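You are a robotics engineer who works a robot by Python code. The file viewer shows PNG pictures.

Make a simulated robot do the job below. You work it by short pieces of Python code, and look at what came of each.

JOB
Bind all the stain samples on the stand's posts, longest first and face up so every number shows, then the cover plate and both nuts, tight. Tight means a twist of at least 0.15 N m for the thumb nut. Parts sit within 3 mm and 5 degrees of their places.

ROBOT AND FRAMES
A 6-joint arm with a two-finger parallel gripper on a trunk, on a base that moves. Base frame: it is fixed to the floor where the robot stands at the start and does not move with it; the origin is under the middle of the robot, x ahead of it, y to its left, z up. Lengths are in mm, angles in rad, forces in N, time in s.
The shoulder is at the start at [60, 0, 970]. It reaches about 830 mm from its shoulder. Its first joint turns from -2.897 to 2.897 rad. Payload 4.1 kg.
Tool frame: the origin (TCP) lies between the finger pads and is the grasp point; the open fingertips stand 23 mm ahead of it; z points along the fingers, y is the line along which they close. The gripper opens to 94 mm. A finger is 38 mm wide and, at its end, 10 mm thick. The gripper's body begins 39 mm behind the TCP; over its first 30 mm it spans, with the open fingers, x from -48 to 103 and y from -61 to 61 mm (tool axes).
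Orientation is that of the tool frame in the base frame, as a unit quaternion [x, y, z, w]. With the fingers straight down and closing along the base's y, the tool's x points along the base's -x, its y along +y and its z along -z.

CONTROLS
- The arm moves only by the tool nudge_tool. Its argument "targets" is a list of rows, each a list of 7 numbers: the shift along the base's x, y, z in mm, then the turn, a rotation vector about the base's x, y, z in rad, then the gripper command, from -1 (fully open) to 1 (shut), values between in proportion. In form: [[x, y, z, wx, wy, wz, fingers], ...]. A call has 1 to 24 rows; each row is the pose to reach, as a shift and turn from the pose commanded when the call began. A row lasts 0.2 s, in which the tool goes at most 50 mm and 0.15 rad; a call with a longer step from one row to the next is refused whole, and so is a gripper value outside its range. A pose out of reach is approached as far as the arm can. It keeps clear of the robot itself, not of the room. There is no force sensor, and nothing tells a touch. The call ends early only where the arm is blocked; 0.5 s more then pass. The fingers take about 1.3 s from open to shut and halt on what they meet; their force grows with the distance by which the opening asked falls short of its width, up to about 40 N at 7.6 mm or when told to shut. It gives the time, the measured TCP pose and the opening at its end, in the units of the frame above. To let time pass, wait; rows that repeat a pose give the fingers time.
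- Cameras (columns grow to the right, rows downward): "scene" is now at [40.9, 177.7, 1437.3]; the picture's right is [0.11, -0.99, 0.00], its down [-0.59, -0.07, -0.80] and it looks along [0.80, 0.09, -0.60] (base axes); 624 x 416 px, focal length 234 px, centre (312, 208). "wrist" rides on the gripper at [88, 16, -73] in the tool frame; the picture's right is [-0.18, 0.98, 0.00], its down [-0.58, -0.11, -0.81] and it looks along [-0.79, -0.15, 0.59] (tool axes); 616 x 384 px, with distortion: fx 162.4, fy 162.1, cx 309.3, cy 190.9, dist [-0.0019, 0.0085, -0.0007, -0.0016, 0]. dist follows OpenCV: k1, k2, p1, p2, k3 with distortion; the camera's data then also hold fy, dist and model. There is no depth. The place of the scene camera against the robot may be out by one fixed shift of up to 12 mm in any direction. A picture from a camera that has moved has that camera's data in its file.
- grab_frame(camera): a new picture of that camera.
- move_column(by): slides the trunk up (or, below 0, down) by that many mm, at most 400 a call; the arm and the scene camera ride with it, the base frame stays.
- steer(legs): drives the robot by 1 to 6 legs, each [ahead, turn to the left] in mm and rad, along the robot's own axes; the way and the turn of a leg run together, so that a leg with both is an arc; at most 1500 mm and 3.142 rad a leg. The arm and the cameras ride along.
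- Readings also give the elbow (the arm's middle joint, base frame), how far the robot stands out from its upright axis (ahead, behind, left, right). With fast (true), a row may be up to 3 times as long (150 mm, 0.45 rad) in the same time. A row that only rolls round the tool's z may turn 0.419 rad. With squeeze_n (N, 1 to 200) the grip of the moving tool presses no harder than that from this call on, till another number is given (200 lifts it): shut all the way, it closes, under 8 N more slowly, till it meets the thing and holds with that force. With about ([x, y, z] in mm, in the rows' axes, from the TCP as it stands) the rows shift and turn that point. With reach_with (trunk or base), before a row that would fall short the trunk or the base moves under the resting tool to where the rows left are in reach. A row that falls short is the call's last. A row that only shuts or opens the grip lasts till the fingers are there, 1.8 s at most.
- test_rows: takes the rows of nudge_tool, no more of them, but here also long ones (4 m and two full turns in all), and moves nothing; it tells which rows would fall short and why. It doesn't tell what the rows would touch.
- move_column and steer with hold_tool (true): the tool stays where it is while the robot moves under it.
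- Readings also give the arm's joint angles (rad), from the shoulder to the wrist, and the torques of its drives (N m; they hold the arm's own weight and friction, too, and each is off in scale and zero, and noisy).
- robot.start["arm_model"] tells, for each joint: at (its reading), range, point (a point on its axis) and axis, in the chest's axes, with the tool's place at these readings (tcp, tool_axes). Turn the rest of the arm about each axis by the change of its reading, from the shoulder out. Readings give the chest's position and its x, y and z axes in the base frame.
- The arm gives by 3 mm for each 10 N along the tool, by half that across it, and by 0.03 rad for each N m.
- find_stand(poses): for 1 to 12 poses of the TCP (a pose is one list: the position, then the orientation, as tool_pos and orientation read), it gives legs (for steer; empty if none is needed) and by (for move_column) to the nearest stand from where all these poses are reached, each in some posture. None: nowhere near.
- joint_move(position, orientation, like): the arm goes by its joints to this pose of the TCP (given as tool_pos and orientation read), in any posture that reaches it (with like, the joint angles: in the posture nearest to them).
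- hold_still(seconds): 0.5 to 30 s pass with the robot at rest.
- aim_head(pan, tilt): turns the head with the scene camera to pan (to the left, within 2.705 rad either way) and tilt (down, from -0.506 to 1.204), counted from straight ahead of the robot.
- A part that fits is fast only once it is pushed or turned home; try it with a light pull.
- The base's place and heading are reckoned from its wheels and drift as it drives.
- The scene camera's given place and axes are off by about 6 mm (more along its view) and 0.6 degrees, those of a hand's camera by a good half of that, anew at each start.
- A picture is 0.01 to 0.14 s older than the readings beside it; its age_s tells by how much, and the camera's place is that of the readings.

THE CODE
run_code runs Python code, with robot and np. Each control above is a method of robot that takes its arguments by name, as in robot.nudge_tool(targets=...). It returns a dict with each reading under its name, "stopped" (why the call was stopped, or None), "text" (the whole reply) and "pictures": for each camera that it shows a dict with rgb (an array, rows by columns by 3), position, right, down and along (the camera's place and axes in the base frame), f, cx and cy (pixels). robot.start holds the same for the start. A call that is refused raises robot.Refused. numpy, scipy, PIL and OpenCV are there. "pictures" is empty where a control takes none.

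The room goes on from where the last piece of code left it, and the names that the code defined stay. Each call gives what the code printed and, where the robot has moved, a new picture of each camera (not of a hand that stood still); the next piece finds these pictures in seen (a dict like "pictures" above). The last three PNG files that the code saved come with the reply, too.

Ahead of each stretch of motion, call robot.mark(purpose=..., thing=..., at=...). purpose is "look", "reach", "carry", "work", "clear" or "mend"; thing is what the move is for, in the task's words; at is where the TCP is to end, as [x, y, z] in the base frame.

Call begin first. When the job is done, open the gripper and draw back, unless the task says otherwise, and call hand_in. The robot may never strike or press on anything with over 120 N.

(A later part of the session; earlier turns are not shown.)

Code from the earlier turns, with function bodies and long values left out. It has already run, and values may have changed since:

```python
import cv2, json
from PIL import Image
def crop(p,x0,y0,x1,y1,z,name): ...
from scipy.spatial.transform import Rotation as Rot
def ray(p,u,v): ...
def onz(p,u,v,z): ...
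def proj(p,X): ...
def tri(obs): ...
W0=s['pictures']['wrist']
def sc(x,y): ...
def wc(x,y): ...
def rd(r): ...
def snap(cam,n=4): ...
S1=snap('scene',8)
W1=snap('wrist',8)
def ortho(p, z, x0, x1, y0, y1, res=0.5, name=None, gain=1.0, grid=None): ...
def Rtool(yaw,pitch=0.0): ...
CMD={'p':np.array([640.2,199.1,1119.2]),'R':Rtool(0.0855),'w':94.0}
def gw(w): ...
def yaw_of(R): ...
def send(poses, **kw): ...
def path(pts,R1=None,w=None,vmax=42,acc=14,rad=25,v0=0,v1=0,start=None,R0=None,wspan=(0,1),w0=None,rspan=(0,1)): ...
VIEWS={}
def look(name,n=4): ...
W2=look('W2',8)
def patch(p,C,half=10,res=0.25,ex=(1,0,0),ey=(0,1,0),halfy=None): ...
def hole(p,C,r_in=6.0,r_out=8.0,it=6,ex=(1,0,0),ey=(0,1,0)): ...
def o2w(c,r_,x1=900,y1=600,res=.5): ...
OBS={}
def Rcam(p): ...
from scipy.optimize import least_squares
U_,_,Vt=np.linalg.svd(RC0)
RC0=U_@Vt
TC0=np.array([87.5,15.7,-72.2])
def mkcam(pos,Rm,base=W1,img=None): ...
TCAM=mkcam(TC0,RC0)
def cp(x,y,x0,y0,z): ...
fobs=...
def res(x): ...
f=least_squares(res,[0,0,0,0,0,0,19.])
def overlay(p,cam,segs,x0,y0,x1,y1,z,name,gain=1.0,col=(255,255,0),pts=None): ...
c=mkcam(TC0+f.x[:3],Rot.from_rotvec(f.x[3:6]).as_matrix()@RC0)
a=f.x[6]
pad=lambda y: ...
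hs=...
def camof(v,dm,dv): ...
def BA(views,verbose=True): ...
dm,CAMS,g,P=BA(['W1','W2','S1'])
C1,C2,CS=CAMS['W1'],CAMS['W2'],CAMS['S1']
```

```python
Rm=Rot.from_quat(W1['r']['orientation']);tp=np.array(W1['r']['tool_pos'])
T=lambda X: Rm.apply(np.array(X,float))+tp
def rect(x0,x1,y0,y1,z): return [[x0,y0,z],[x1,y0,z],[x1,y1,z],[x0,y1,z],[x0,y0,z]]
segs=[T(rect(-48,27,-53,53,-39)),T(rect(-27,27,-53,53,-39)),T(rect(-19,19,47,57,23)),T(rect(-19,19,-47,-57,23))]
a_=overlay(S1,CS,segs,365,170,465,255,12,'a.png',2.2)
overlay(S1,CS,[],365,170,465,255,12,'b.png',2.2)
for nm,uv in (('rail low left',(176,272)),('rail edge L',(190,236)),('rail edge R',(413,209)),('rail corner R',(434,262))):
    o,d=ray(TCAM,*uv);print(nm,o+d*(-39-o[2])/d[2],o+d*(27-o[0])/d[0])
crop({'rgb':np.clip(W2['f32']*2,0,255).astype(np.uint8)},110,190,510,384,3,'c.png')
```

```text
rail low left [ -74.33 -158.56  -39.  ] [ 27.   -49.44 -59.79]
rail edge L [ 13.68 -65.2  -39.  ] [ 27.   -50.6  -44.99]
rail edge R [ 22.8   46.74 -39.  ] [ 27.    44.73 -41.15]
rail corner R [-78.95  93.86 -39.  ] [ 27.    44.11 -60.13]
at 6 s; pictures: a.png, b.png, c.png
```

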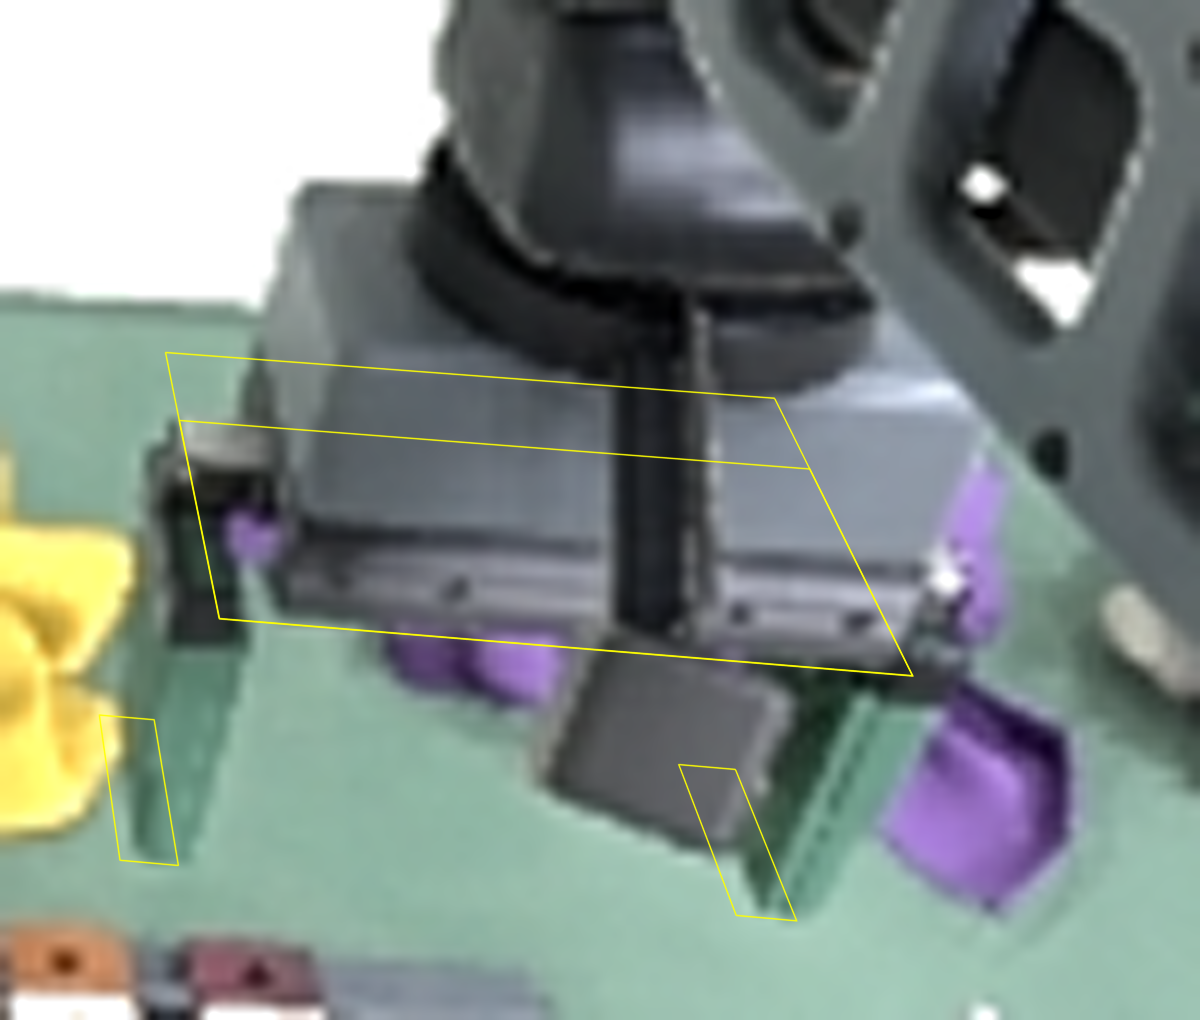

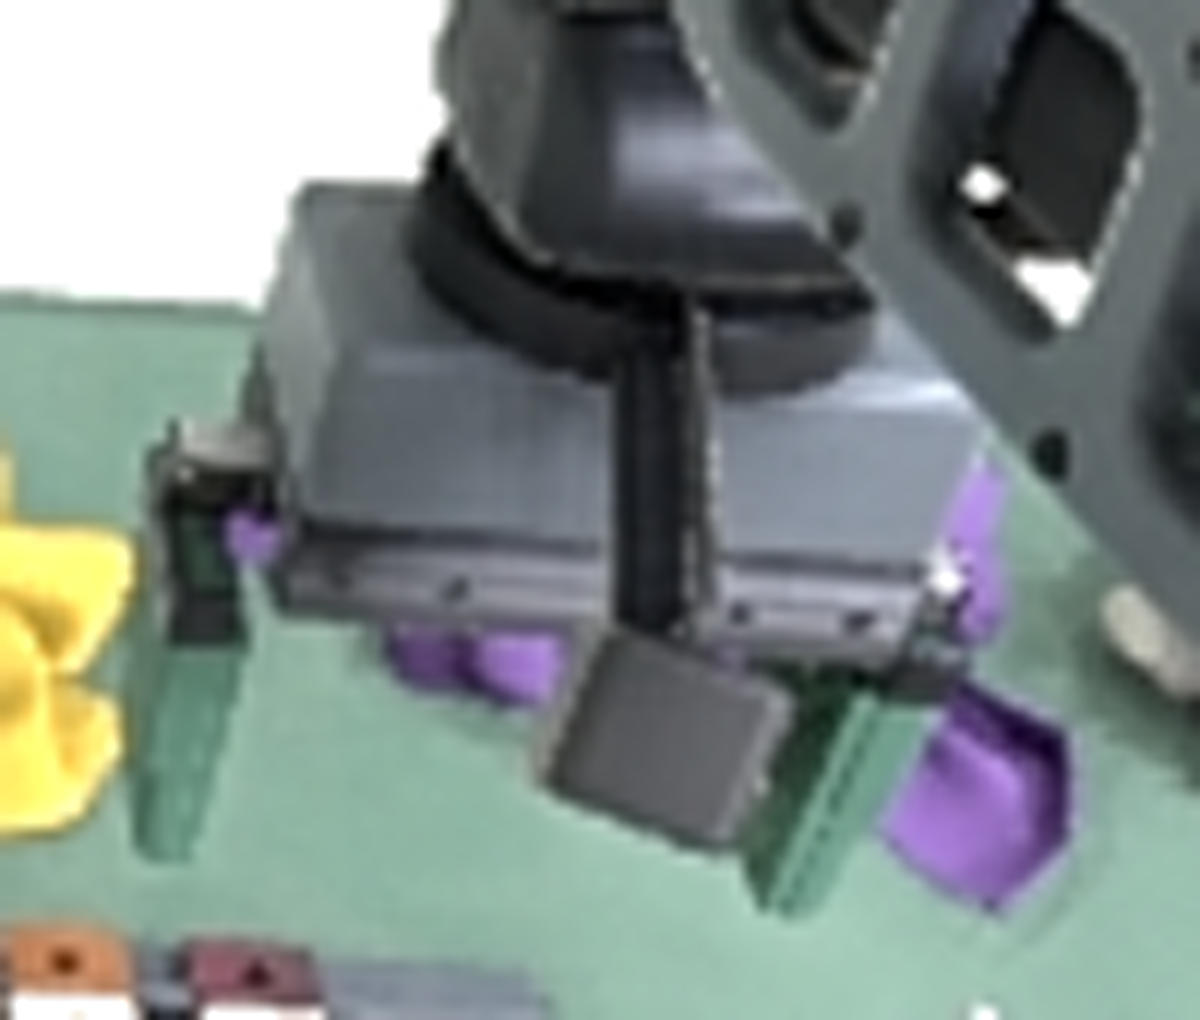

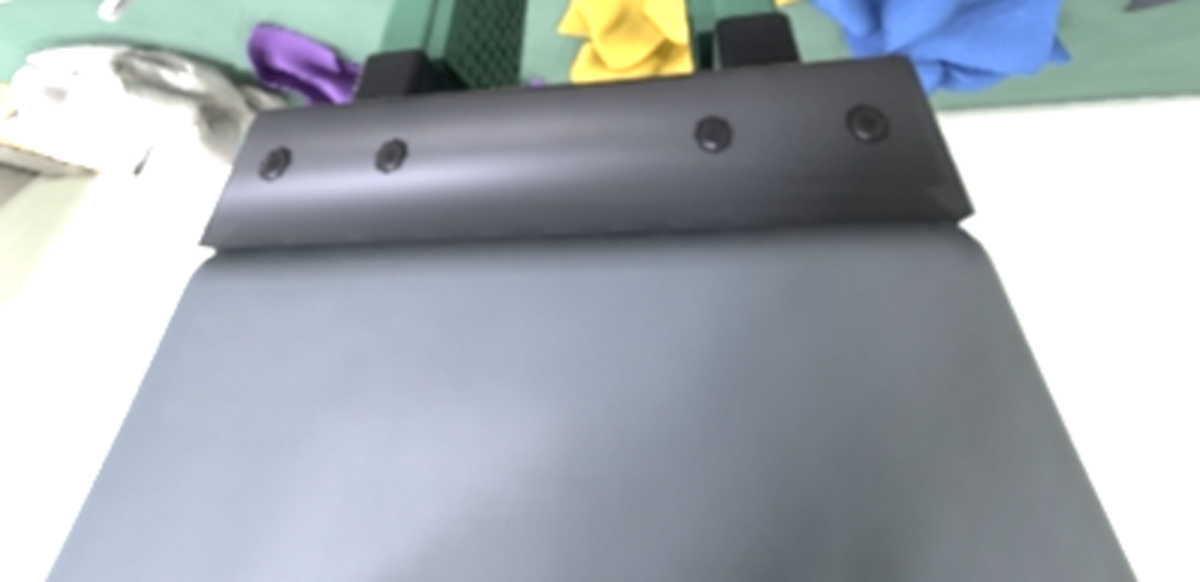

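```python
def samp(img,uv):
    uv=np.asarray(uv,np.float32);sh=uv.shape[:-1]
    return cv2.remap(img,uv[...,0].reshape(-1,sh[-1] if len(sh)>1 else 1),uv[...,1].reshape(-1,sh[-1] if len(sh)>1 else 1),cv2.INTER_CUBIC).reshape(*sh,-1)
def edgepts(img,cam,A,B,n=12,rng=2.5,mode='edge',ming=4):
    A=np.array(A,float);B=np.array(B,float);t=np.linspace(0,1,n)
    X=A+(B-A)*t[:,None];uv=proj(cam,X);u2=proj(cam,X+(B-A)*1e-3);d=u2-uv;d/=np.linalg.norm(d,axis=1)[:,None];nr=np.stack([-d[:,1],d[:,0]],1)
    ss=np.arange(-rng-1,rng+1.01,0.125)
    pr=sum(samp(img,uv[:,None]+ss[None,:,None]*nr[:,None]+k*d[:,None]) for k in(-.7,0,.7))/3
    if mode=='edge': g=np.linalg.norm(pr[:,8:]-pr[:,:-8],axis=2);s2=ss[4:-4]
    else: I=pr.mean(2);g=(I-I.min(1,keepdims=True))[:,4:-4];s2=ss[4:-4]
    out=[]
    for i in range(n):
        if not(2<uv[i,0]<img.shape[1]-3 and 2<uv[i,1]<img.shape[0]-3): continue
        gi=g[i];j=np.argmax(gi*(np.abs(s2)<=rng))
        if gi[j]<ming or abs(s2[j])>=rng-.01: continue
        lo=j;hi=j
        while lo>0 and gi[lo-1]>.6*gi[j]: lo-=1
        while hi<len(gi)-1 and gi[hi+1]>.6*gi[j]: hi+=1
        w=gi[lo:hi+1]-.6*gi[j];so=(w*s2[lo:hi+1]).sum()/w.sum()
        out.append((t[i],uv[i]+so*nr[i],nr[i],gi[j]))
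    return out
def fsegs(q,w):
    a,e=q[6],q[7];y=w/2+e;L=[]
    L.append(([a,-y,-12],[a,-y,19]));L.append(([a-4,-y,23],[-a+4,-y,23]));L.append(([-a,-y,19],[-a,-y,-5]))
    L.append(([a,-y-1,23],[a,-y-3,23]));L.append(([a,y+1,23],[a,y+3,23]))
    L.append(([a-4,y,23],[-a+4,y,23]));L.append(([-a,y,19],[-a,y,-5]))
    return L
def tcam(q): return mkcam(TC0+q[:3],Rot.from_rotvec(q[3:6]).as_matrix()@RC0)
screws=[]
for uv in [(202,244),(240,241.5),(347.5,234.5),(399,231)]:
    x0,y0=int(uv[0])-9,int(uv[1])-9
    I=cv2.resize(W2['f32'][y0:y0+19,x0:x0+19].mean(2),None,fx=8,fy=8,interpolation=cv2.INTER_CUBIC)
    bg=np.median(I,axis=1,keepdims=True);bg=(I[:,:8].mean(1,keepdims=True)+I[:,-8:].mean(1,keepdims=True))/2
    m=(I<bg*0.8).astype(np.uint8);cs,_=cv2.findContours(m,cv2.RETR_EXTERNAL,cv2.CHAIN_APPROX_NONE);hl=cv2.convexHull(np.vstack([c for c in cs if cv2.contourArea(c)>200]));M=cv2.moments(hl)
    screws.append(cp(M['m10']/M['m00'],M['m01']/M['m00'],x0,y0,8))
print(np.array(screws))
q=np.array([0,2.5,0,0.0035,-0.003,0,18.5,1.0,41,22,-48])
for it in range(4):
    E=[]
    for p,w in((W1,94.1),(W2,41.3)):
        for j,(A,B) in enumerate(fsegs(q,w)):
            for t,uv,nr,g_ in edgepts(p['f32'],tcam(q),A,B,n=3 if j in(3,4) else 10,rng=3 if it<2 else 1.5): E.append((w,j,t,uv,nr))
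    def res(q):
        c=tcam(q);e=[]
        for w,j,t,uv,nr in E:
            A,B=map(np.array,fsegs(q,w)[j]);e.append((proj(c,A+(B-A)*t)[0]-uv)@nr/0.4)
        sc_=(proj(c,[[27,y,q[10]] for y in(-q[8],-q[9],q[9],q[8])])-screws).ravel()/0.15
        return np.r_[e,sc_,q[:3]/2.5,(q[3:6]-dm[3:])/[.003,.003,.004]]
    f=least_squares(res,q,loss='soft_l1');q=f.x
print(q*[1,1,1,1e3,1e3,1e3,1,1,1,1,1],np.sqrt(np.diag(np.linalg.inv(f.jac.T@f.jac)))*[1,1,1,1e3,1e3,1e3,1,1,1,1,1])
for w in(94.1,41.3): print([ (j,round(np.mean([f.fun[i]*.4 for i,e in enumerate(E) if e[0]==w and e[1]==j]),2)) for j in range(7)])
print(f.fun[len(E):])
QF=q.copy()
overlay(W2,tcam(q),fsegs(q,41.3),215,115,395,225,8,'a.png',1.6)
overlay(W1,tcam(q),fsegs(q,94.1),200,115,420,225,6,'b.png',1.6)
```

```text
[[201.43 244.16]
 [240.02 241.51]
 [347.55 234.26]
 [398.93 230.71]]
[ -0.49   2.58   2.28  -0.7  -16.1   -1.67  18.69   0.89  39.53  21.63 -48.26] [0.51 0.22 0.74 1.27 6.65 1.51 0.11 0.12 0.28 0.16 0.43]
[(0, np.float64(-0.02)), (1, np.float64(0.06)), (2, np.float64(0.07)), (3, np.float64(0.45)), (4, np.float64(0.02)), (5, np.float64(0.0)), (6, np.float64(0.36))]
[(0, np.float64(0.3)), (1, np.float64(0.01)), (2, np.float64(-0.12)), (3, np.float64(-0.03)), (4, np.float64(0.0)), (5, np.float64(-0.42)), (6, np.float64(-0.33))]
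[-3.23  1.37 -0.26  0.7  -0.29 -0.81 -1.18 -0.99 -0.2   1.03  0.91 -1.39 -4.31 -0.28]
at 6 s; pictures: a.png, b.png
```

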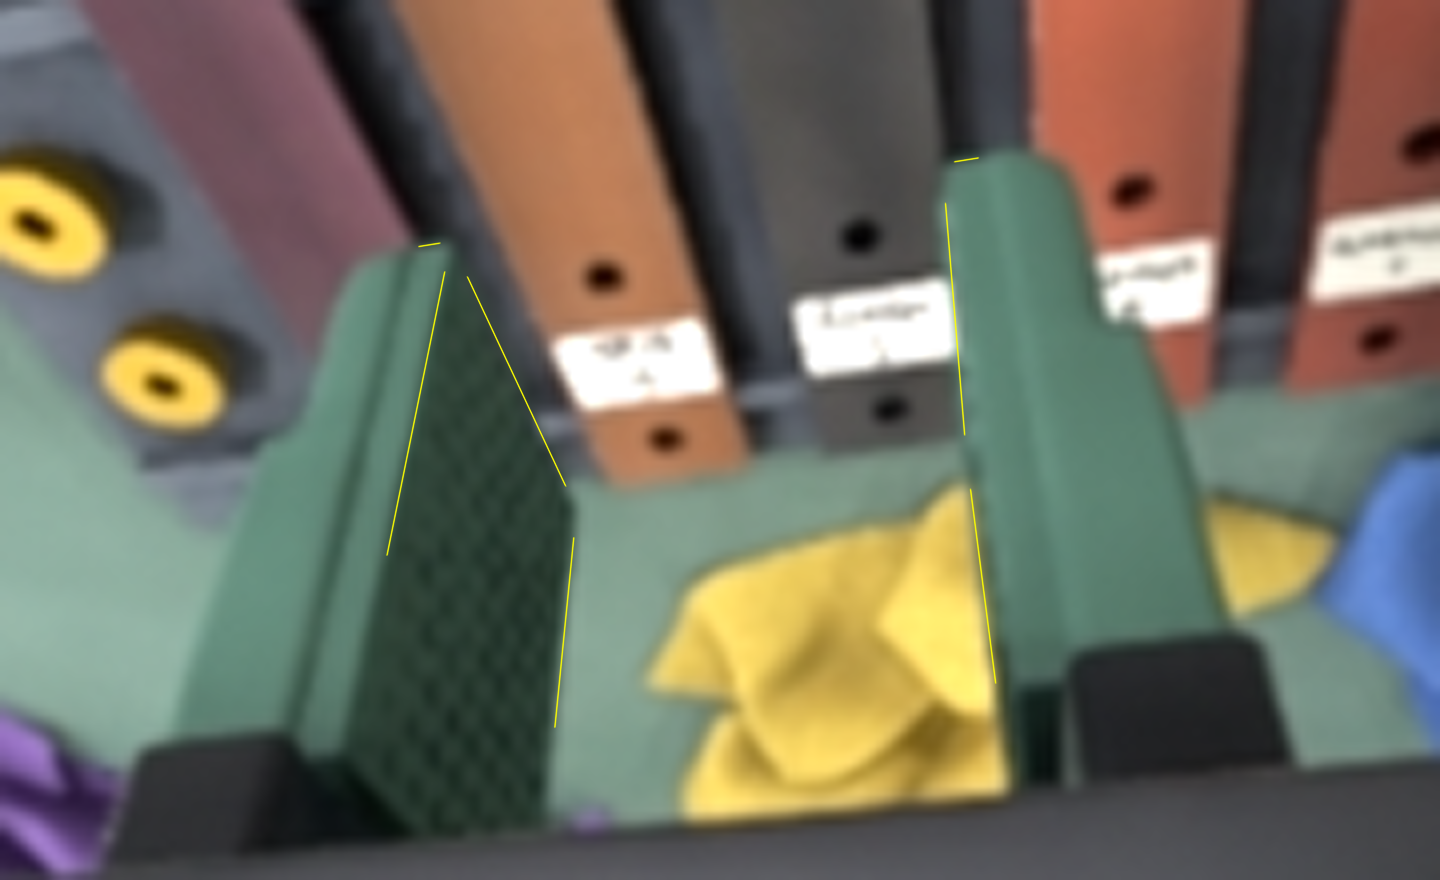

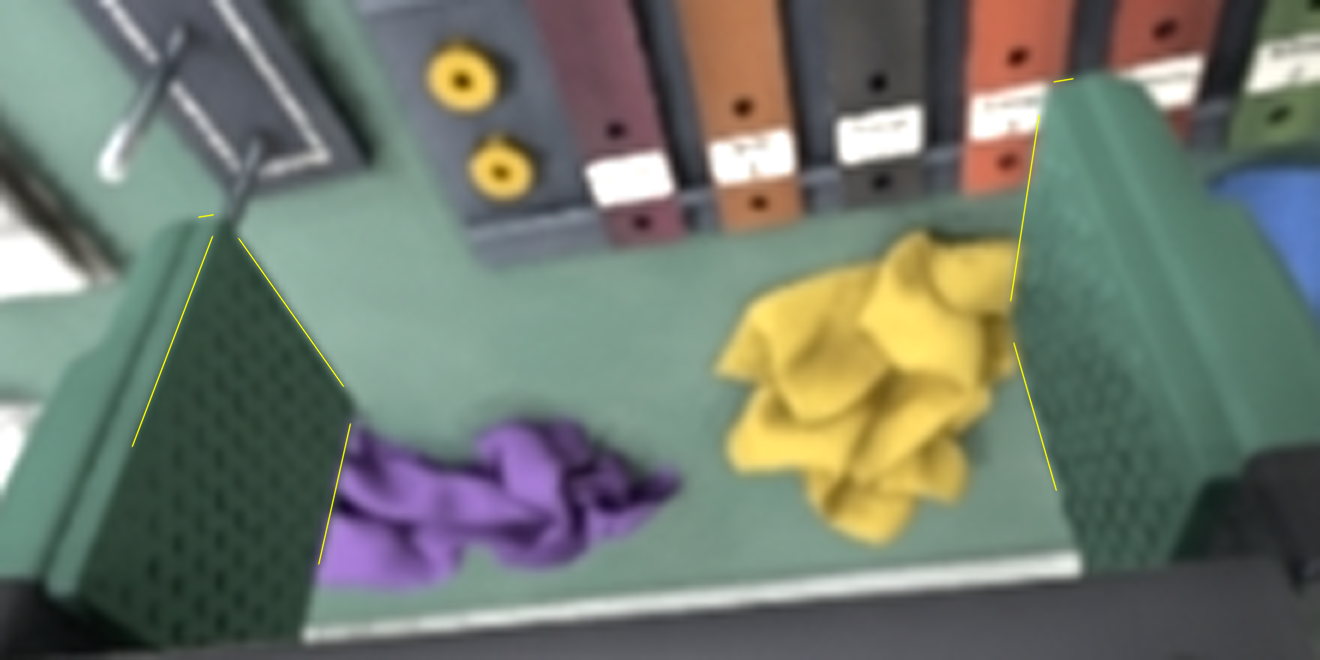

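```python
def fitfing(rot):
    def res(q_):
        q=np.r_[q_[:3],rot,q_[3:]];c=tcam(q);e=[]
        for w,j,t,uv,nr in E:
            A,B=map(np.array,fsegs(q,w)[j]);e.append((proj(c,A+(B-A)*t)[0]-uv)@nr/0.4)
        sc_=(proj(c,[[27,y,q[10]] for y in(-q[8],-q[9],q[9],q[8])])-screws).ravel()/0.3
        return np.r_[e,sc_]
    f=least_squares(res,np.r_[QF[:3],QF[6:]],loss='soft_l1');return f.x,f.cost
for rot in ([0.001,-0.003,-0.001],[0.001,-0.009,-0.001],[0.0035,-0.003,-0.001],[0.001,-0.003,0.003]): print(rot,*fitfing(np.array(rot)))
MROT=np.array([0.001,-0.005,-0.001]);MT=fitfing(MROT)[0][:3];print(MT)
def BA(views,verbose=True):
    keys=sorted({k for v,k in OBS if v in views})
    P0={}
    for k in keys:
        v=[v for v in views if (v,k) in OBS][0];P0[k]=onz(VIEWS[v],*OBS[(v,k)],840)
    nv=len(views)
    tipc=(Rot.from_rotvec(MROT).as_matrix()@RC0).T@(np.array([0,0,23])-TC0-MT)
    def unpack(x):
        dm=x[:6];dv=x[6:6+6*nv].reshape(nv,6);g=x[6+6*nv:9+6*nv];xy=x[9+6*nv:].reshape(-1,2)
        return dm,dv,g,{k:np.r_[xy[i],g[1] if k.startswith('nut') else g[0]] for i,k in enumerate(keys)}
    def res(x):
        dm,dv,g,P=unpack(x);e=[((Rot.from_rotvec(dm[3:]).as_matrix()@RC0).T@(np.array([0,0,23])-TC0-dm[:3])-tipc)/0.4,(dm[3:]-MROT)/[.002,.005,.002]]
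        for i,v in enumerate(views):
            c=camof(v,dm,dv[i]);ks=[k for k in keys if (v,k) in OBS]
            e.append(((proj(c,[P[k] for k in ks])-[OBS[(v,k)] for k in ks])/0.12).ravel())
            e.append(dv[i]/([8,8,8,.01,.01,.01] if v[0]=='S' else [.6,.6,.6,.002,.002,.002]))
        e.append([(np.linalg.norm(P[k]-P[k[:-1]+'n'])-g[2])/0.05 for k in keys if k[-1]=='f' and k[:-1]+'n' in P and not k.startswith('nut')])
        return np.concatenate(e)
    x0=np.r_[np.zeros(6+6*nv),840,841,50,np.ravel([P0[k][:2] for k in keys])]
    f=least_squares(res,x0,loss='soft_l1',f_scale=2,x_scale='jac');dm,dv,g,P=unpack(f.x)
    sd=np.sqrt(np.diag(np.linalg.inv(f.jac.T@f.jac)));sc_=np.array([1,1,1,1e3,1e3,1e3])
    if verbose:
        print('rms',np.sqrt(np.mean(f.fun**2)),'mount',dm*sc_,'+-',sd[:6]*sc_,'g',g,'+-',sd[6+6*nv:9+6*nv])
        for i,v in enumerate(views): print(v,dv[i]*sc_)
    return dm,{v:camof(v,dm,dv[i]) for i,v in enumerate(views)},g,P
dm,CAMS,g,P=BA(['W1','W2','S1'])
print(P['1n'],P['1f'])
LEAN=-0.125
def grasp_pose(hn,yaw,back,ztip,pitch):
    R=Rtool(yaw,pitch);F=np.array([hn[0]-back*np.cos(yaw),hn[1]-back*np.sin(yaw),ztip])
    return F-R.apply([0,0,23]),R
p,R=grasp_pose(P['1n'],0.109,47,g[0]+22,LEAN);print(p)
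robot.mark(purpose='reach',thing='stain sample 1 (black)',at=list(map(float,p-[0,0,27])))
send(path([p+[0,0,25],p],R,44,vmax=35,acc=10,rspan=(0,.85)))
W3=look('W3',8)
crop(W3,0,0,616,240,2.5,'a.png')
ortho(camof('W3',dm,np.zeros(6)),g[0],620,880,100,400,0.25,'b.png',1.5,20)
```

```text
[0.001, -0.003, -0.001] [ -1.63   2.79   1.27  18.63   0.84  39.3   21.57 -48.79] 30.080253340055442
[0.001, -0.009, -0.001] [ -1.17   2.79   1.8   18.64   0.84  39.42  21.6  -48.5 ] 27.485186167597927
[0.0035, -0.003, -0.001] [ -1.64   3.     1.37  18.64   0.82  39.46  21.74 -48.72] 35.91944727309229
[0.001, -0.003, 0.003] [ -1.84   3.17   1.35  18.54   0.8   39.36  21.68 -48.76] 29.485275976972805
[-1.48  2.79  1.44]
rms 0.47772793940334796 mount [-1.52  2.89  1.45  2.4  -4.66 -1.14] +- [0.48 0.46 0.47 1.59 2.87 1.94] g [839.75 840.88  49.85] +- [1.75 1.74 0.3 ]
W1 [ 0.08  0.25 -0.09 -0.09 -0.77 -0.79]
W2 [-0.03 -0.3   0.06 -1.36  0.68  0.9 ]
S1 [-11.2    8.54   5.4  -15.44   3.5    4.2 ]
[787.56 274.4  839.75] [837.11 279.8  839.75]
[737.99 268.97 884.57]
t 8.5 stopped None pos [737.3, 270.3, 883.6] err [-0.69  1.33 -0.97] rot err(mrad) [-0.57 -1.24 -2.82] w 43.6 tq [-1.2, -18.53, 0.05, -4.29, -0.05, -0.1, 0.0]
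at 9 s; pictures: scene, wrist, a.png, b.png
```

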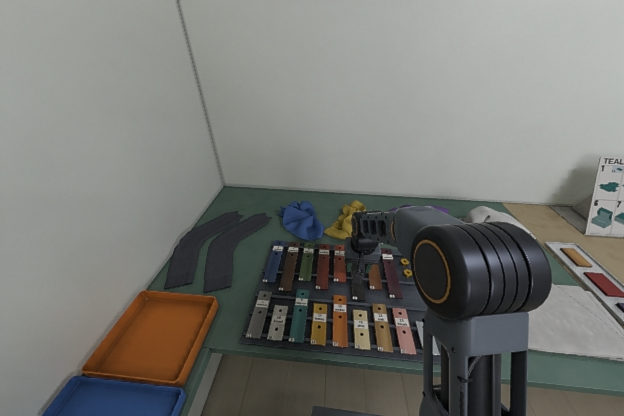

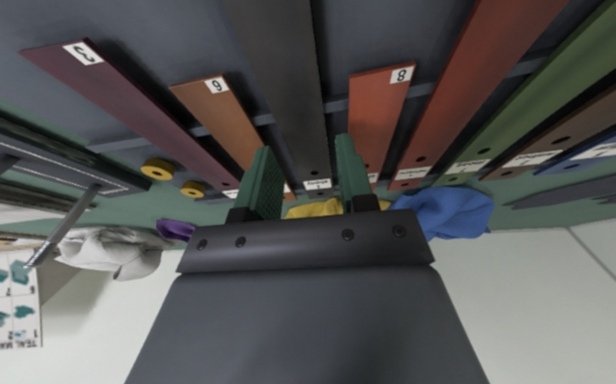

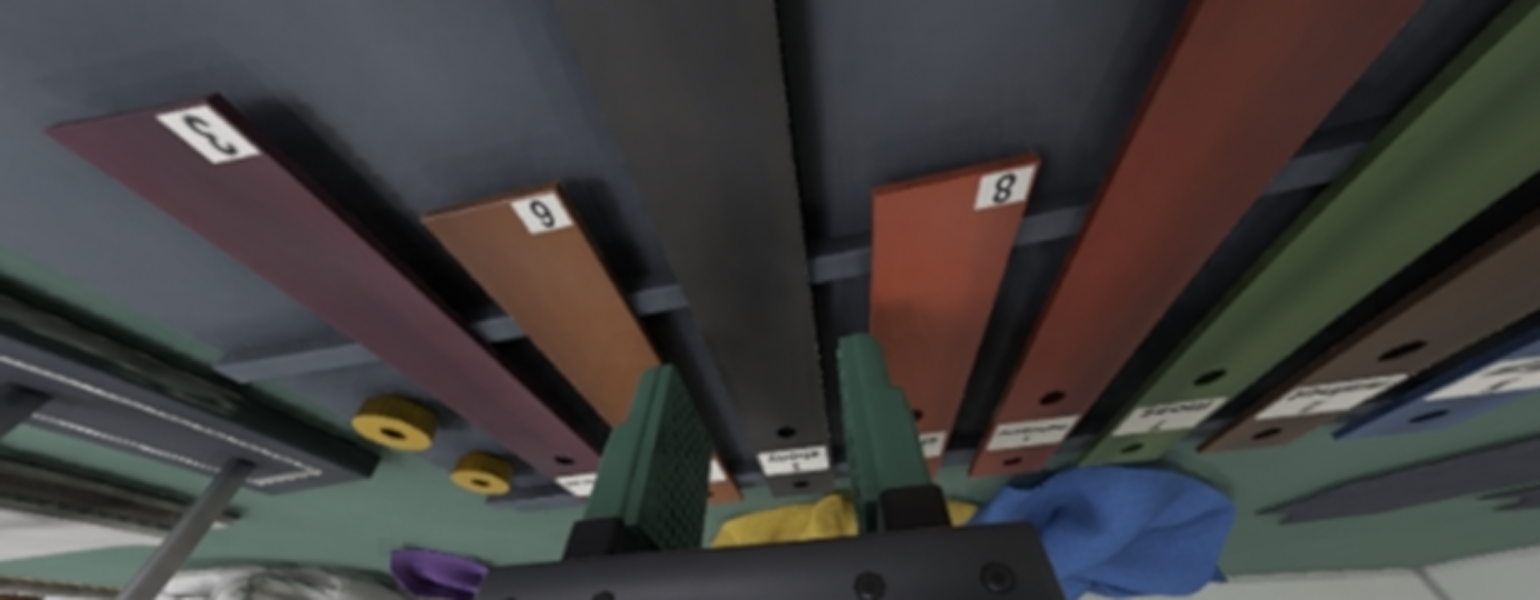

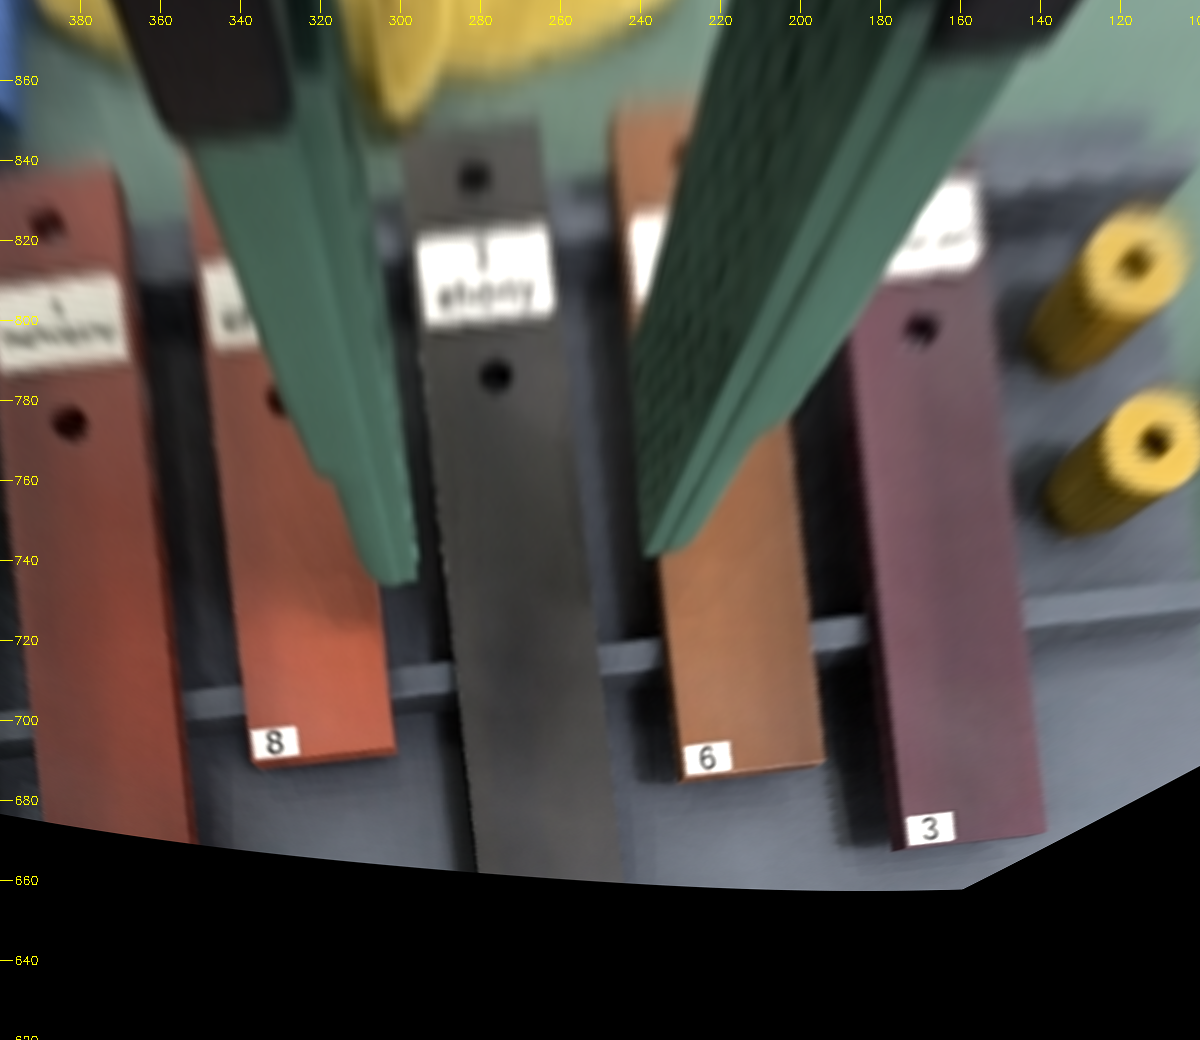

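```python
c3=camof('W3',dm,np.zeros(6))
for k in ['1n','1f','4n','4f','7n','7f','2n','2f','3n','nutn','nutf','5n']:
    C,uv,dia=hole(c3,P[k]);OBS[('W3',k)]=uv;print(k,C-P[k],round(dia,1))
def rectfit(cam,C,yaw,hl,hw,it=3,rng=2.0):
    C=np.array(C,float);ex=np.array([np.cos(yaw),np.sin(yaw),0]);ey=np.array([-np.sin(yaw),np.cos(yaw),0])
    for i in range(it):
        m=[]
        for ax,bx,h,hb in((ex,ey,hl,hw),(ey,ex,hw,hl)):
            vals=[]
            for sg in(1,-1):
                ss=np.arange(-3.5,3.51,0.1);tt=np.linspace(-hb*.7,hb*.7,9)
                X=C+(sg*(h+ss))[None,:,None]*ax+tt[:,None,None]*bx
                pr=samp(cam['f32'],proj(cam,X.reshape(-1,3)).reshape(9,-1,2)).min(2)
                pr=np.percentile(pr,70,axis=0);gq=-(pr[6:]-pr[:-6]);s2=ss[3:-3];j=np.argmax(gq);w=np.clip(gq-.5*gq[j],0,None)
                vals.append(h+(w*s2).sum()/w.sum())
            m.append(vals)
        C=C+ex*(m[0][0]-m[0][1])/2+ey*(m[1][0]-m[1][1])/2
    return C,proj(cam,C)[0],(sum(m[0]),sum(m[1]))
CAMS['W3']=c3
def tagpos(k):
    d=P[k+'f']-P[k+'n'];d/=np.linalg.norm(d);n=np.array([-d[1],d[0],0]);L=144-7.6*(int(k)-1)
    return P[k+'n']-d*(L-4)+n*11.5,np.arctan2(d[1],d[0])
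for k,vs in {'8':['W1','W2','W3'],'6':['W1','W2','W3'],'3':['W1','W2','W3'],'1':['W1','W2'],'4':['W1','W2'],'7':['W1','W2']}.items():
    for v in vs:
        C0,yw=tagpos(k);C,uv,sz=rectfit(CAMS[v],C0,yw,3.7,6);OBS[(v,k+'t')]=uv;print(k,v,C-C0,np.round(sz,1))
dm,CAMS,g,P=BA(['W1','W2','W3','S1'])
c3=CAMS['W3'];print(P['1n'],P['1f'],[(k,round(np.linalg.norm(P[k+'t']-P[k+'n']),1)) for k in '134678'])
def toolof(cam):
    Rt=Rcam(cam)@(Rot.from_rotvec(dm[3:]).as_matrix()@RC0).T
    return cam['position']-Rt@(TC0+dm[:3]),Rot.from_matrix(Rt)
for v in('W1','W2','W3'):
    pt,Rt=toolof(CAMS[v]);p=VIEWS[v];print(v,pt-p['cmd'],1e3*(Rt*p['Rcmd'].inv()).as_rotvec(),np.array(p['r']['tool_pos'])-p['cmd'])
ortho(c3,g[0],650,740,130,250,0.1,'a.png',2.2,10)
crop({'rgb':np.clip(c3['f32']*2,0,255).astype(np.uint8)},70,120,230,215,9,'b.png')
```

```text
1n [-1.53  1.75  0.  ] 7.3
1f [-1.59  1.8   0.  ] 7.4
4n [-1.31  1.22  0.  ] 7.9
4f [-1.11  1.75  0.  ] 7.5
7n [-1.02  1.38  0.  ] 7.8
7f [-1.45  1.94  0.  ] 7.8
2n [-1.29  1.25  0.  ] 8.1
2f [-1.4   1.12  0.  ] 8.2
3n [-1.27  2.69  0.  ] 7.0
nutn [-1.76  3.6   0.  ] 7.2
nutf [-2.39  3.4   0.  ] 7.2
code7:16: RuntimeWarning: invalid value encountered in divide
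  C=C+np.array(ex)*(wgt*A).sum()/wgt.sum()+np.array(ey)*(wgt*B).sum()/wgt.sum()
5n [nan nan nan] 0.0
8 W1 [1.52 0.31 0.  ] [ 8.5 12.4]
8 W2 [1.38 0.15 0.  ] [ 7.8 11.9]
8 W3 [0.38 1.7  0.  ] [ 7.4 11.5]
6 W1 [0.83 1.02 0.  ] [ 8.4 12.4]
6 W2 [0.88 1.04 0.  ] [ 7.7 11.9]
6 W3 [-0.27  3.23  0.  ] [ 7.4 11.5]
3 W1 [ 0.08 -0.2   0.  ] [ 8.  12.9]
3 W2 [ 0.02 -0.11  0.  ] [ 7.6 12.1]
3 W3 [-0.94  2.69  0.  ] [ 7.1 11.6]
1 W1 [-1.04 -0.79  0.  ] [ 7.8 12.5]
1 W2 [-1.12 -0.57  0.  ] [ 7.4 11.8]
4 W1 [ 0.16 -0.41  0.  ] [ 8.  12.1]
4 W2 [ 0.02 -0.48  0.  ] [ 7.4 11.6]
7 W1 [ 0.87 -0.29  0.  ] [ 7.8 12.5]
7 W2 [ 0.97 -0.4   0.  ] [ 7.5 11.8]
Traceback (most recent call last):
  File "code14", line 27, in <module>
    dm,CAMS,g,P=BA(['W1','W2','W3','S1'])
                ~~^^^^^^^^^^^^^^^^^^^^^^^
  File "code13", line 31, in BA
    f=least_squares(res,x0,loss='soft_l1',f_scale=2,x_scale='jac');dm,dv,g,P=unpack(f.x)
ValueError: Residuals are not finite in the initial point.
at 9 s; pictures: none, as the robot has not moved
```

```python
del OBS[('W3','5n')]
dm,CAMS,g,P=BA(['W1','W2','W3','S1'])
c3=CAMS['W3'];print(P['1n'],P['1f'],[(k,round(np.linalg.norm(P[k+'t']-P[k+'n']),1)) for k in '134678'])
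def toolof(cam):
    Rt=Rcam(cam)@(Rot.from_rotvec(dm[3:]).as_matrix()@RC0).T
    return cam['position']-Rt@(TC0+dm[:3]),Rot.from_matrix(Rt)
for v in('W1','W2','W3'):
    pt,Rt=toolof(CAMS[v]);p=VIEWS[v];print(v,pt-p['cmd'],1e3*(Rt*p['Rcmd'].inv()).as_rotvec(),np.array(p['r']['tool_pos'])-p['cmd'])
ortho(c3,g[0],650,740,130,250,0.1,'a.png',2.2,10)
crop({'rgb':np.clip(c3['f32']*2,0,255).astype(np.uint8)},70,120,230,215,9,'b.png')
```

```text
rms 0.5371454297545251 mount [-1.74  2.8   1.26  2.1  -2.3  -1.79] +- [0.44 0.45 0.44 1.31 1.88 1.96] g [838.9  839.63  49.86] +- [0.9  0.94 0.2 ]
W1 [-0.13  0.54 -0.03  0.45 -1.38 -0.39]
W2 [-0.17  0.18 -0.12 -0.52  1.04  1.42]
W3 [ 0.37 -0.87  0.12 -1.09  0.63 -0.36]
S1 [-11.77   8.83   6.88 -15.14   5.09   5.17]
[787.34 275.16 838.9 ] [836.89 280.65 838.9 ] [('1', np.float64(141.8)), ('3', np.float64(125.7)), ('4', np.float64(118.0)), ('6', np.float64(101.9)), ('7', np.float64(94.4)), ('8', np.float64(86.2))]
W1 [ 0.31  0.17 -0.1 ] [-0.12 -0.4  -0.93] [0. 0. 0.]
W2 [ 0.15  0.08 -0.24] [-4.38 -0.55 -2.8 ] [ 1.5  0.4 -0.6]
W3 [-1.86  1.43 -0.99] [-0.6  -1.86 -3.11] [-0.69  1.33 -0.97]
at 9 s; pictures: a.png, b.png
```

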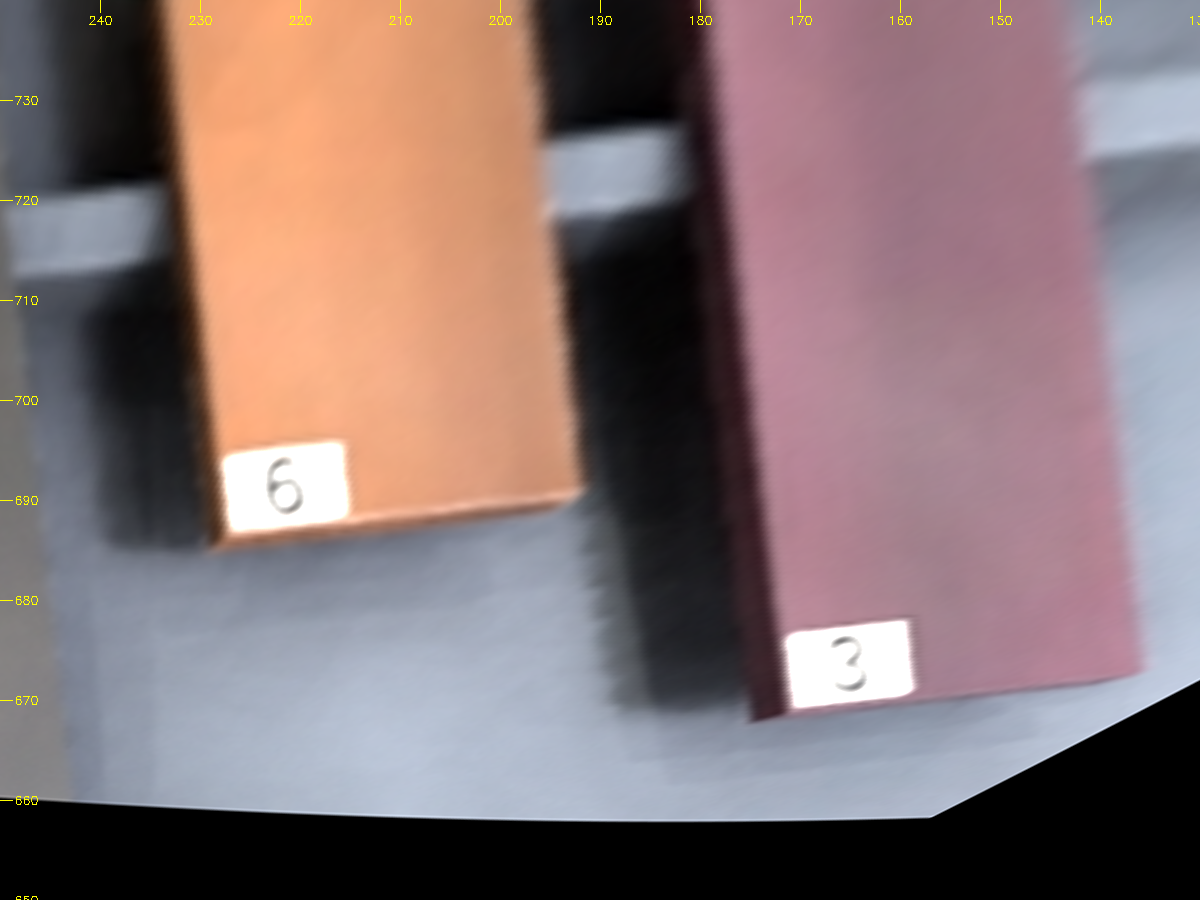

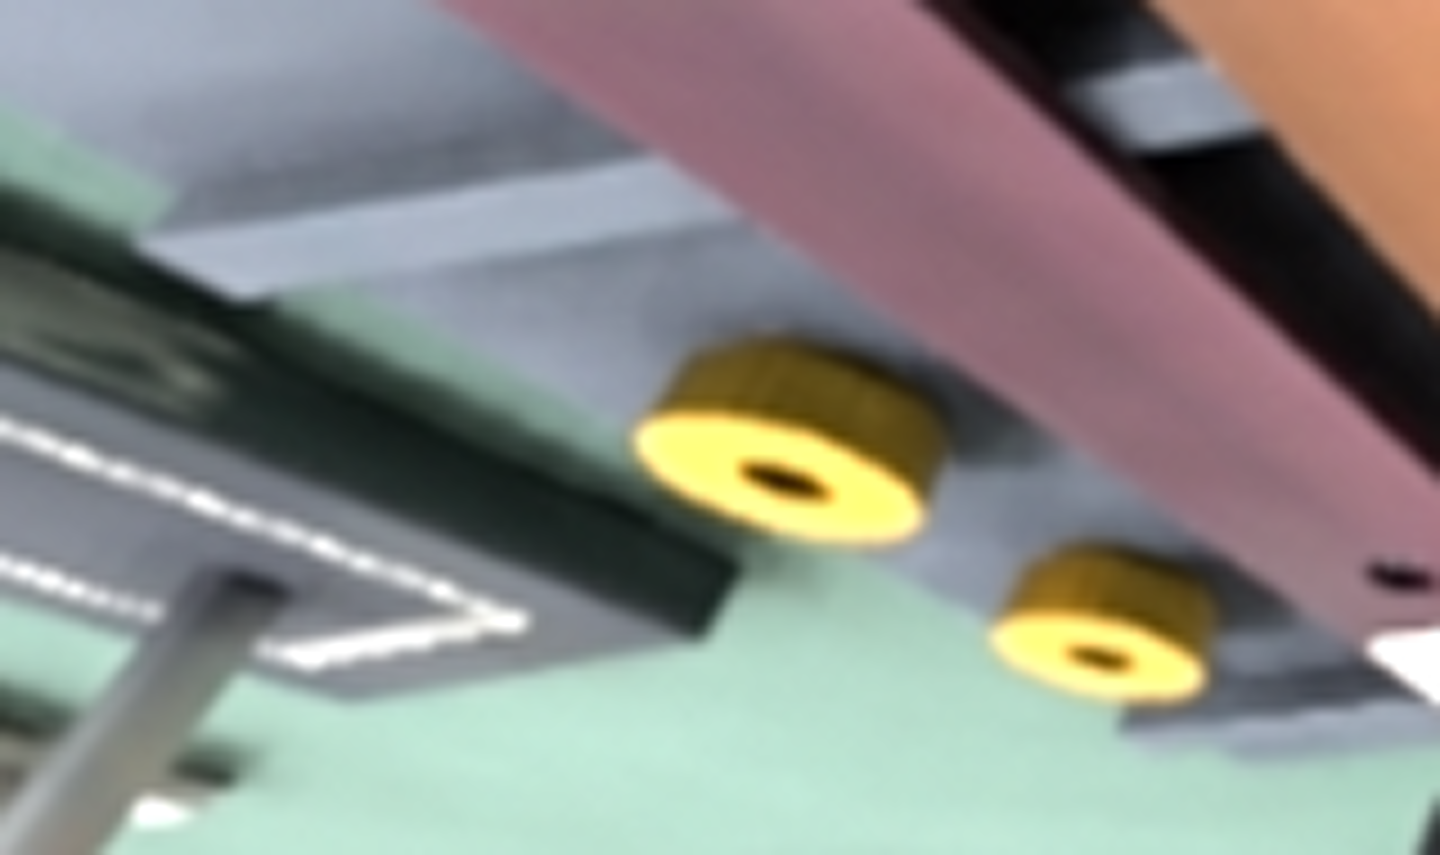

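```python
print(c3['position'])
def drop(cam,top,uv):
    o,d=ray(cam,*uv);t=(np.array(top[:2])-o[:2])@d[:2]/(d[:2]@d[:2]);return o+t*d
print('thick',drop(c3,[668.8,171.4],proj(c3,[667.8,175,g[0]])[0]))
b=lambda x,y:cp(x,y,70,120,9)
rt=onz(c3,*b(137,242),835);print('rail top near-right',rt,'far-right',onz(c3,*b(240,300),835),'rail foot',drop(c3,rt,b(172,190)))
st=onz(c3,*b(703,638),836);print('stand corner',st,drop(c3,st,b(742,572)))
circ=lambda C,r:[[C[0]+r*np.cos(t),C[1]+r*np.sin(t),C[2]] for t in np.linspace(0,2*np.pi,60)]
segs=[circ(P[k]-[0,0,h],14) for k in('nutn','nutf') for h in(0,12)]
overlay(c3,c3,segs,120,145,215,205,14,'a.png',2)
u=np.array([np.cos(.109),np.sin(.109),0])
for v in('W2','W3'):
    c_=CAMS[v]
    for yy in(-27,27):
        C=P['1n']+np.array([-u[1],u[0],0])*yy;C[2]=835
        ss=np.arange(-85,-55,.25);pr=samp(c_['f32'],proj(c_,C+ss[:,None]*u)[None]).mean(2)[0];gq=np.gradient(pr)
        print(v,yy,ss[np.argmax(gq)],ss[np.argmin(gq)])
```

```text
[640.64 278.91 943.08]
thick [668.75 171.39 835.28]
rail top near-right [733.99  79.05 835.  ] far-right [741.9   78.52 835.  ] rail foot [733.49  78.81 828.53]
stand corner [808.88  59.64 836.  ] [809.14  59.84 824.72]
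W2 -27 -74.75 -67.0
W2 27 -75.0 -67.5
W3 -27 -75.0 -67.0
W3 27 -75.0 -67.25
at 9 s; pictures: a.png
```

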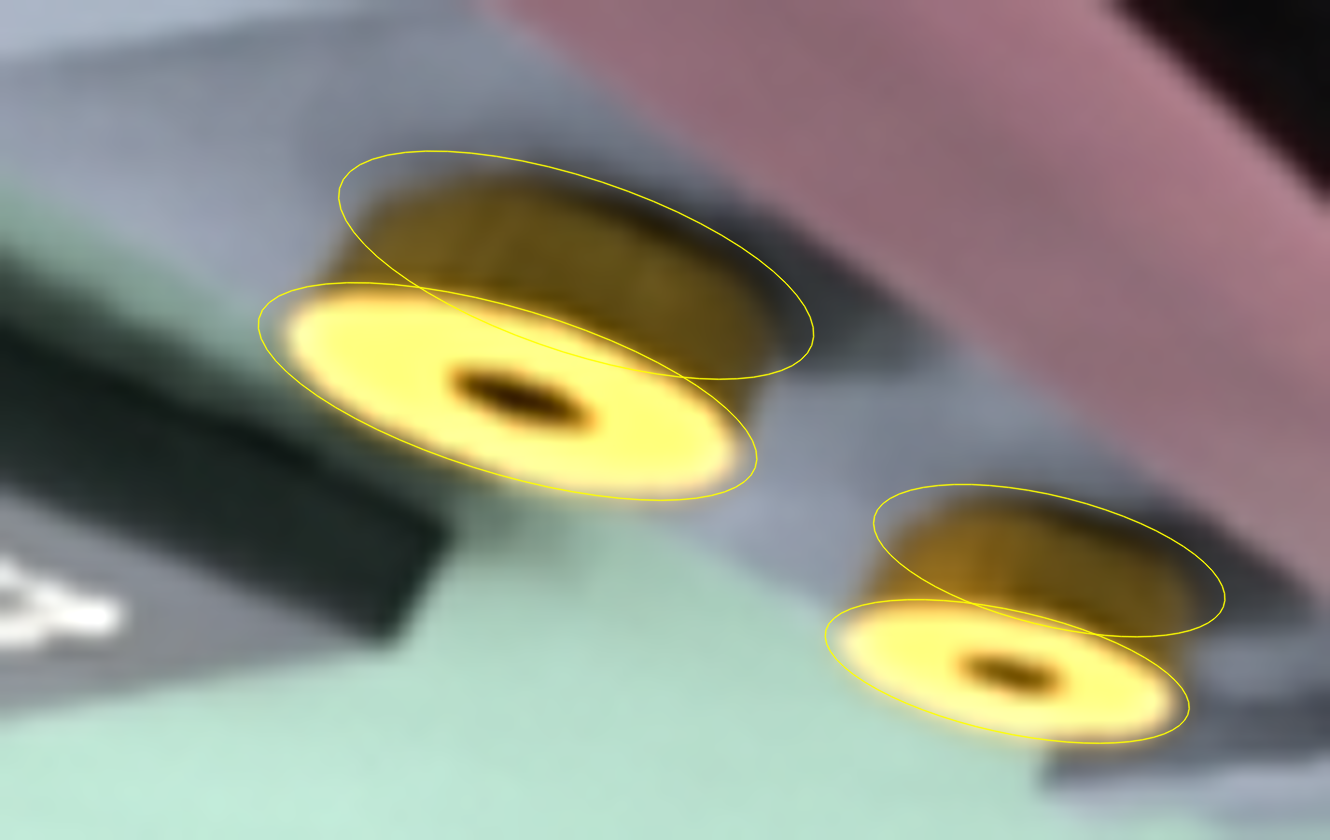

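```python
pt,Rt=toolof(c3);perr=pt-CMD['p'];Rerr=Rt*CMD['R'].inv()
d=P['1f']-P['1t'];yaw1=0.1095
p,R=grasp_pose(P['1n'],yaw1,46,g[0]-5.3,LEAN);print(p,perr)
robot.mark(purpose='reach',thing='stain sample 1 (black)',at=list(map(float,p)))
rows=path([p-perr],Rerr.inv()*R,vmax=16,acc=7)
send(rows)
W4=look('W4',4)
c4=camof('W4',dm,np.zeros(6))
ortho(c4,g[0],650,880,170,380,0.2,'a.png',1.8,20)
```

```text
[738.76 269.82 856.42] [-1.86  1.43 -0.99]
t 9.5 stopped None pos [740.2, 268.5, 857.2] err [-0.42  0.11 -0.21] rot err(mrad) [-1.76 -1.27  1.65] w 43.6 tq [-0.89, -19.66, 0.0, -4.19, 0.0, -0.08, -0.01]
at 9 s; pictures: scene, wrist, a.png
```

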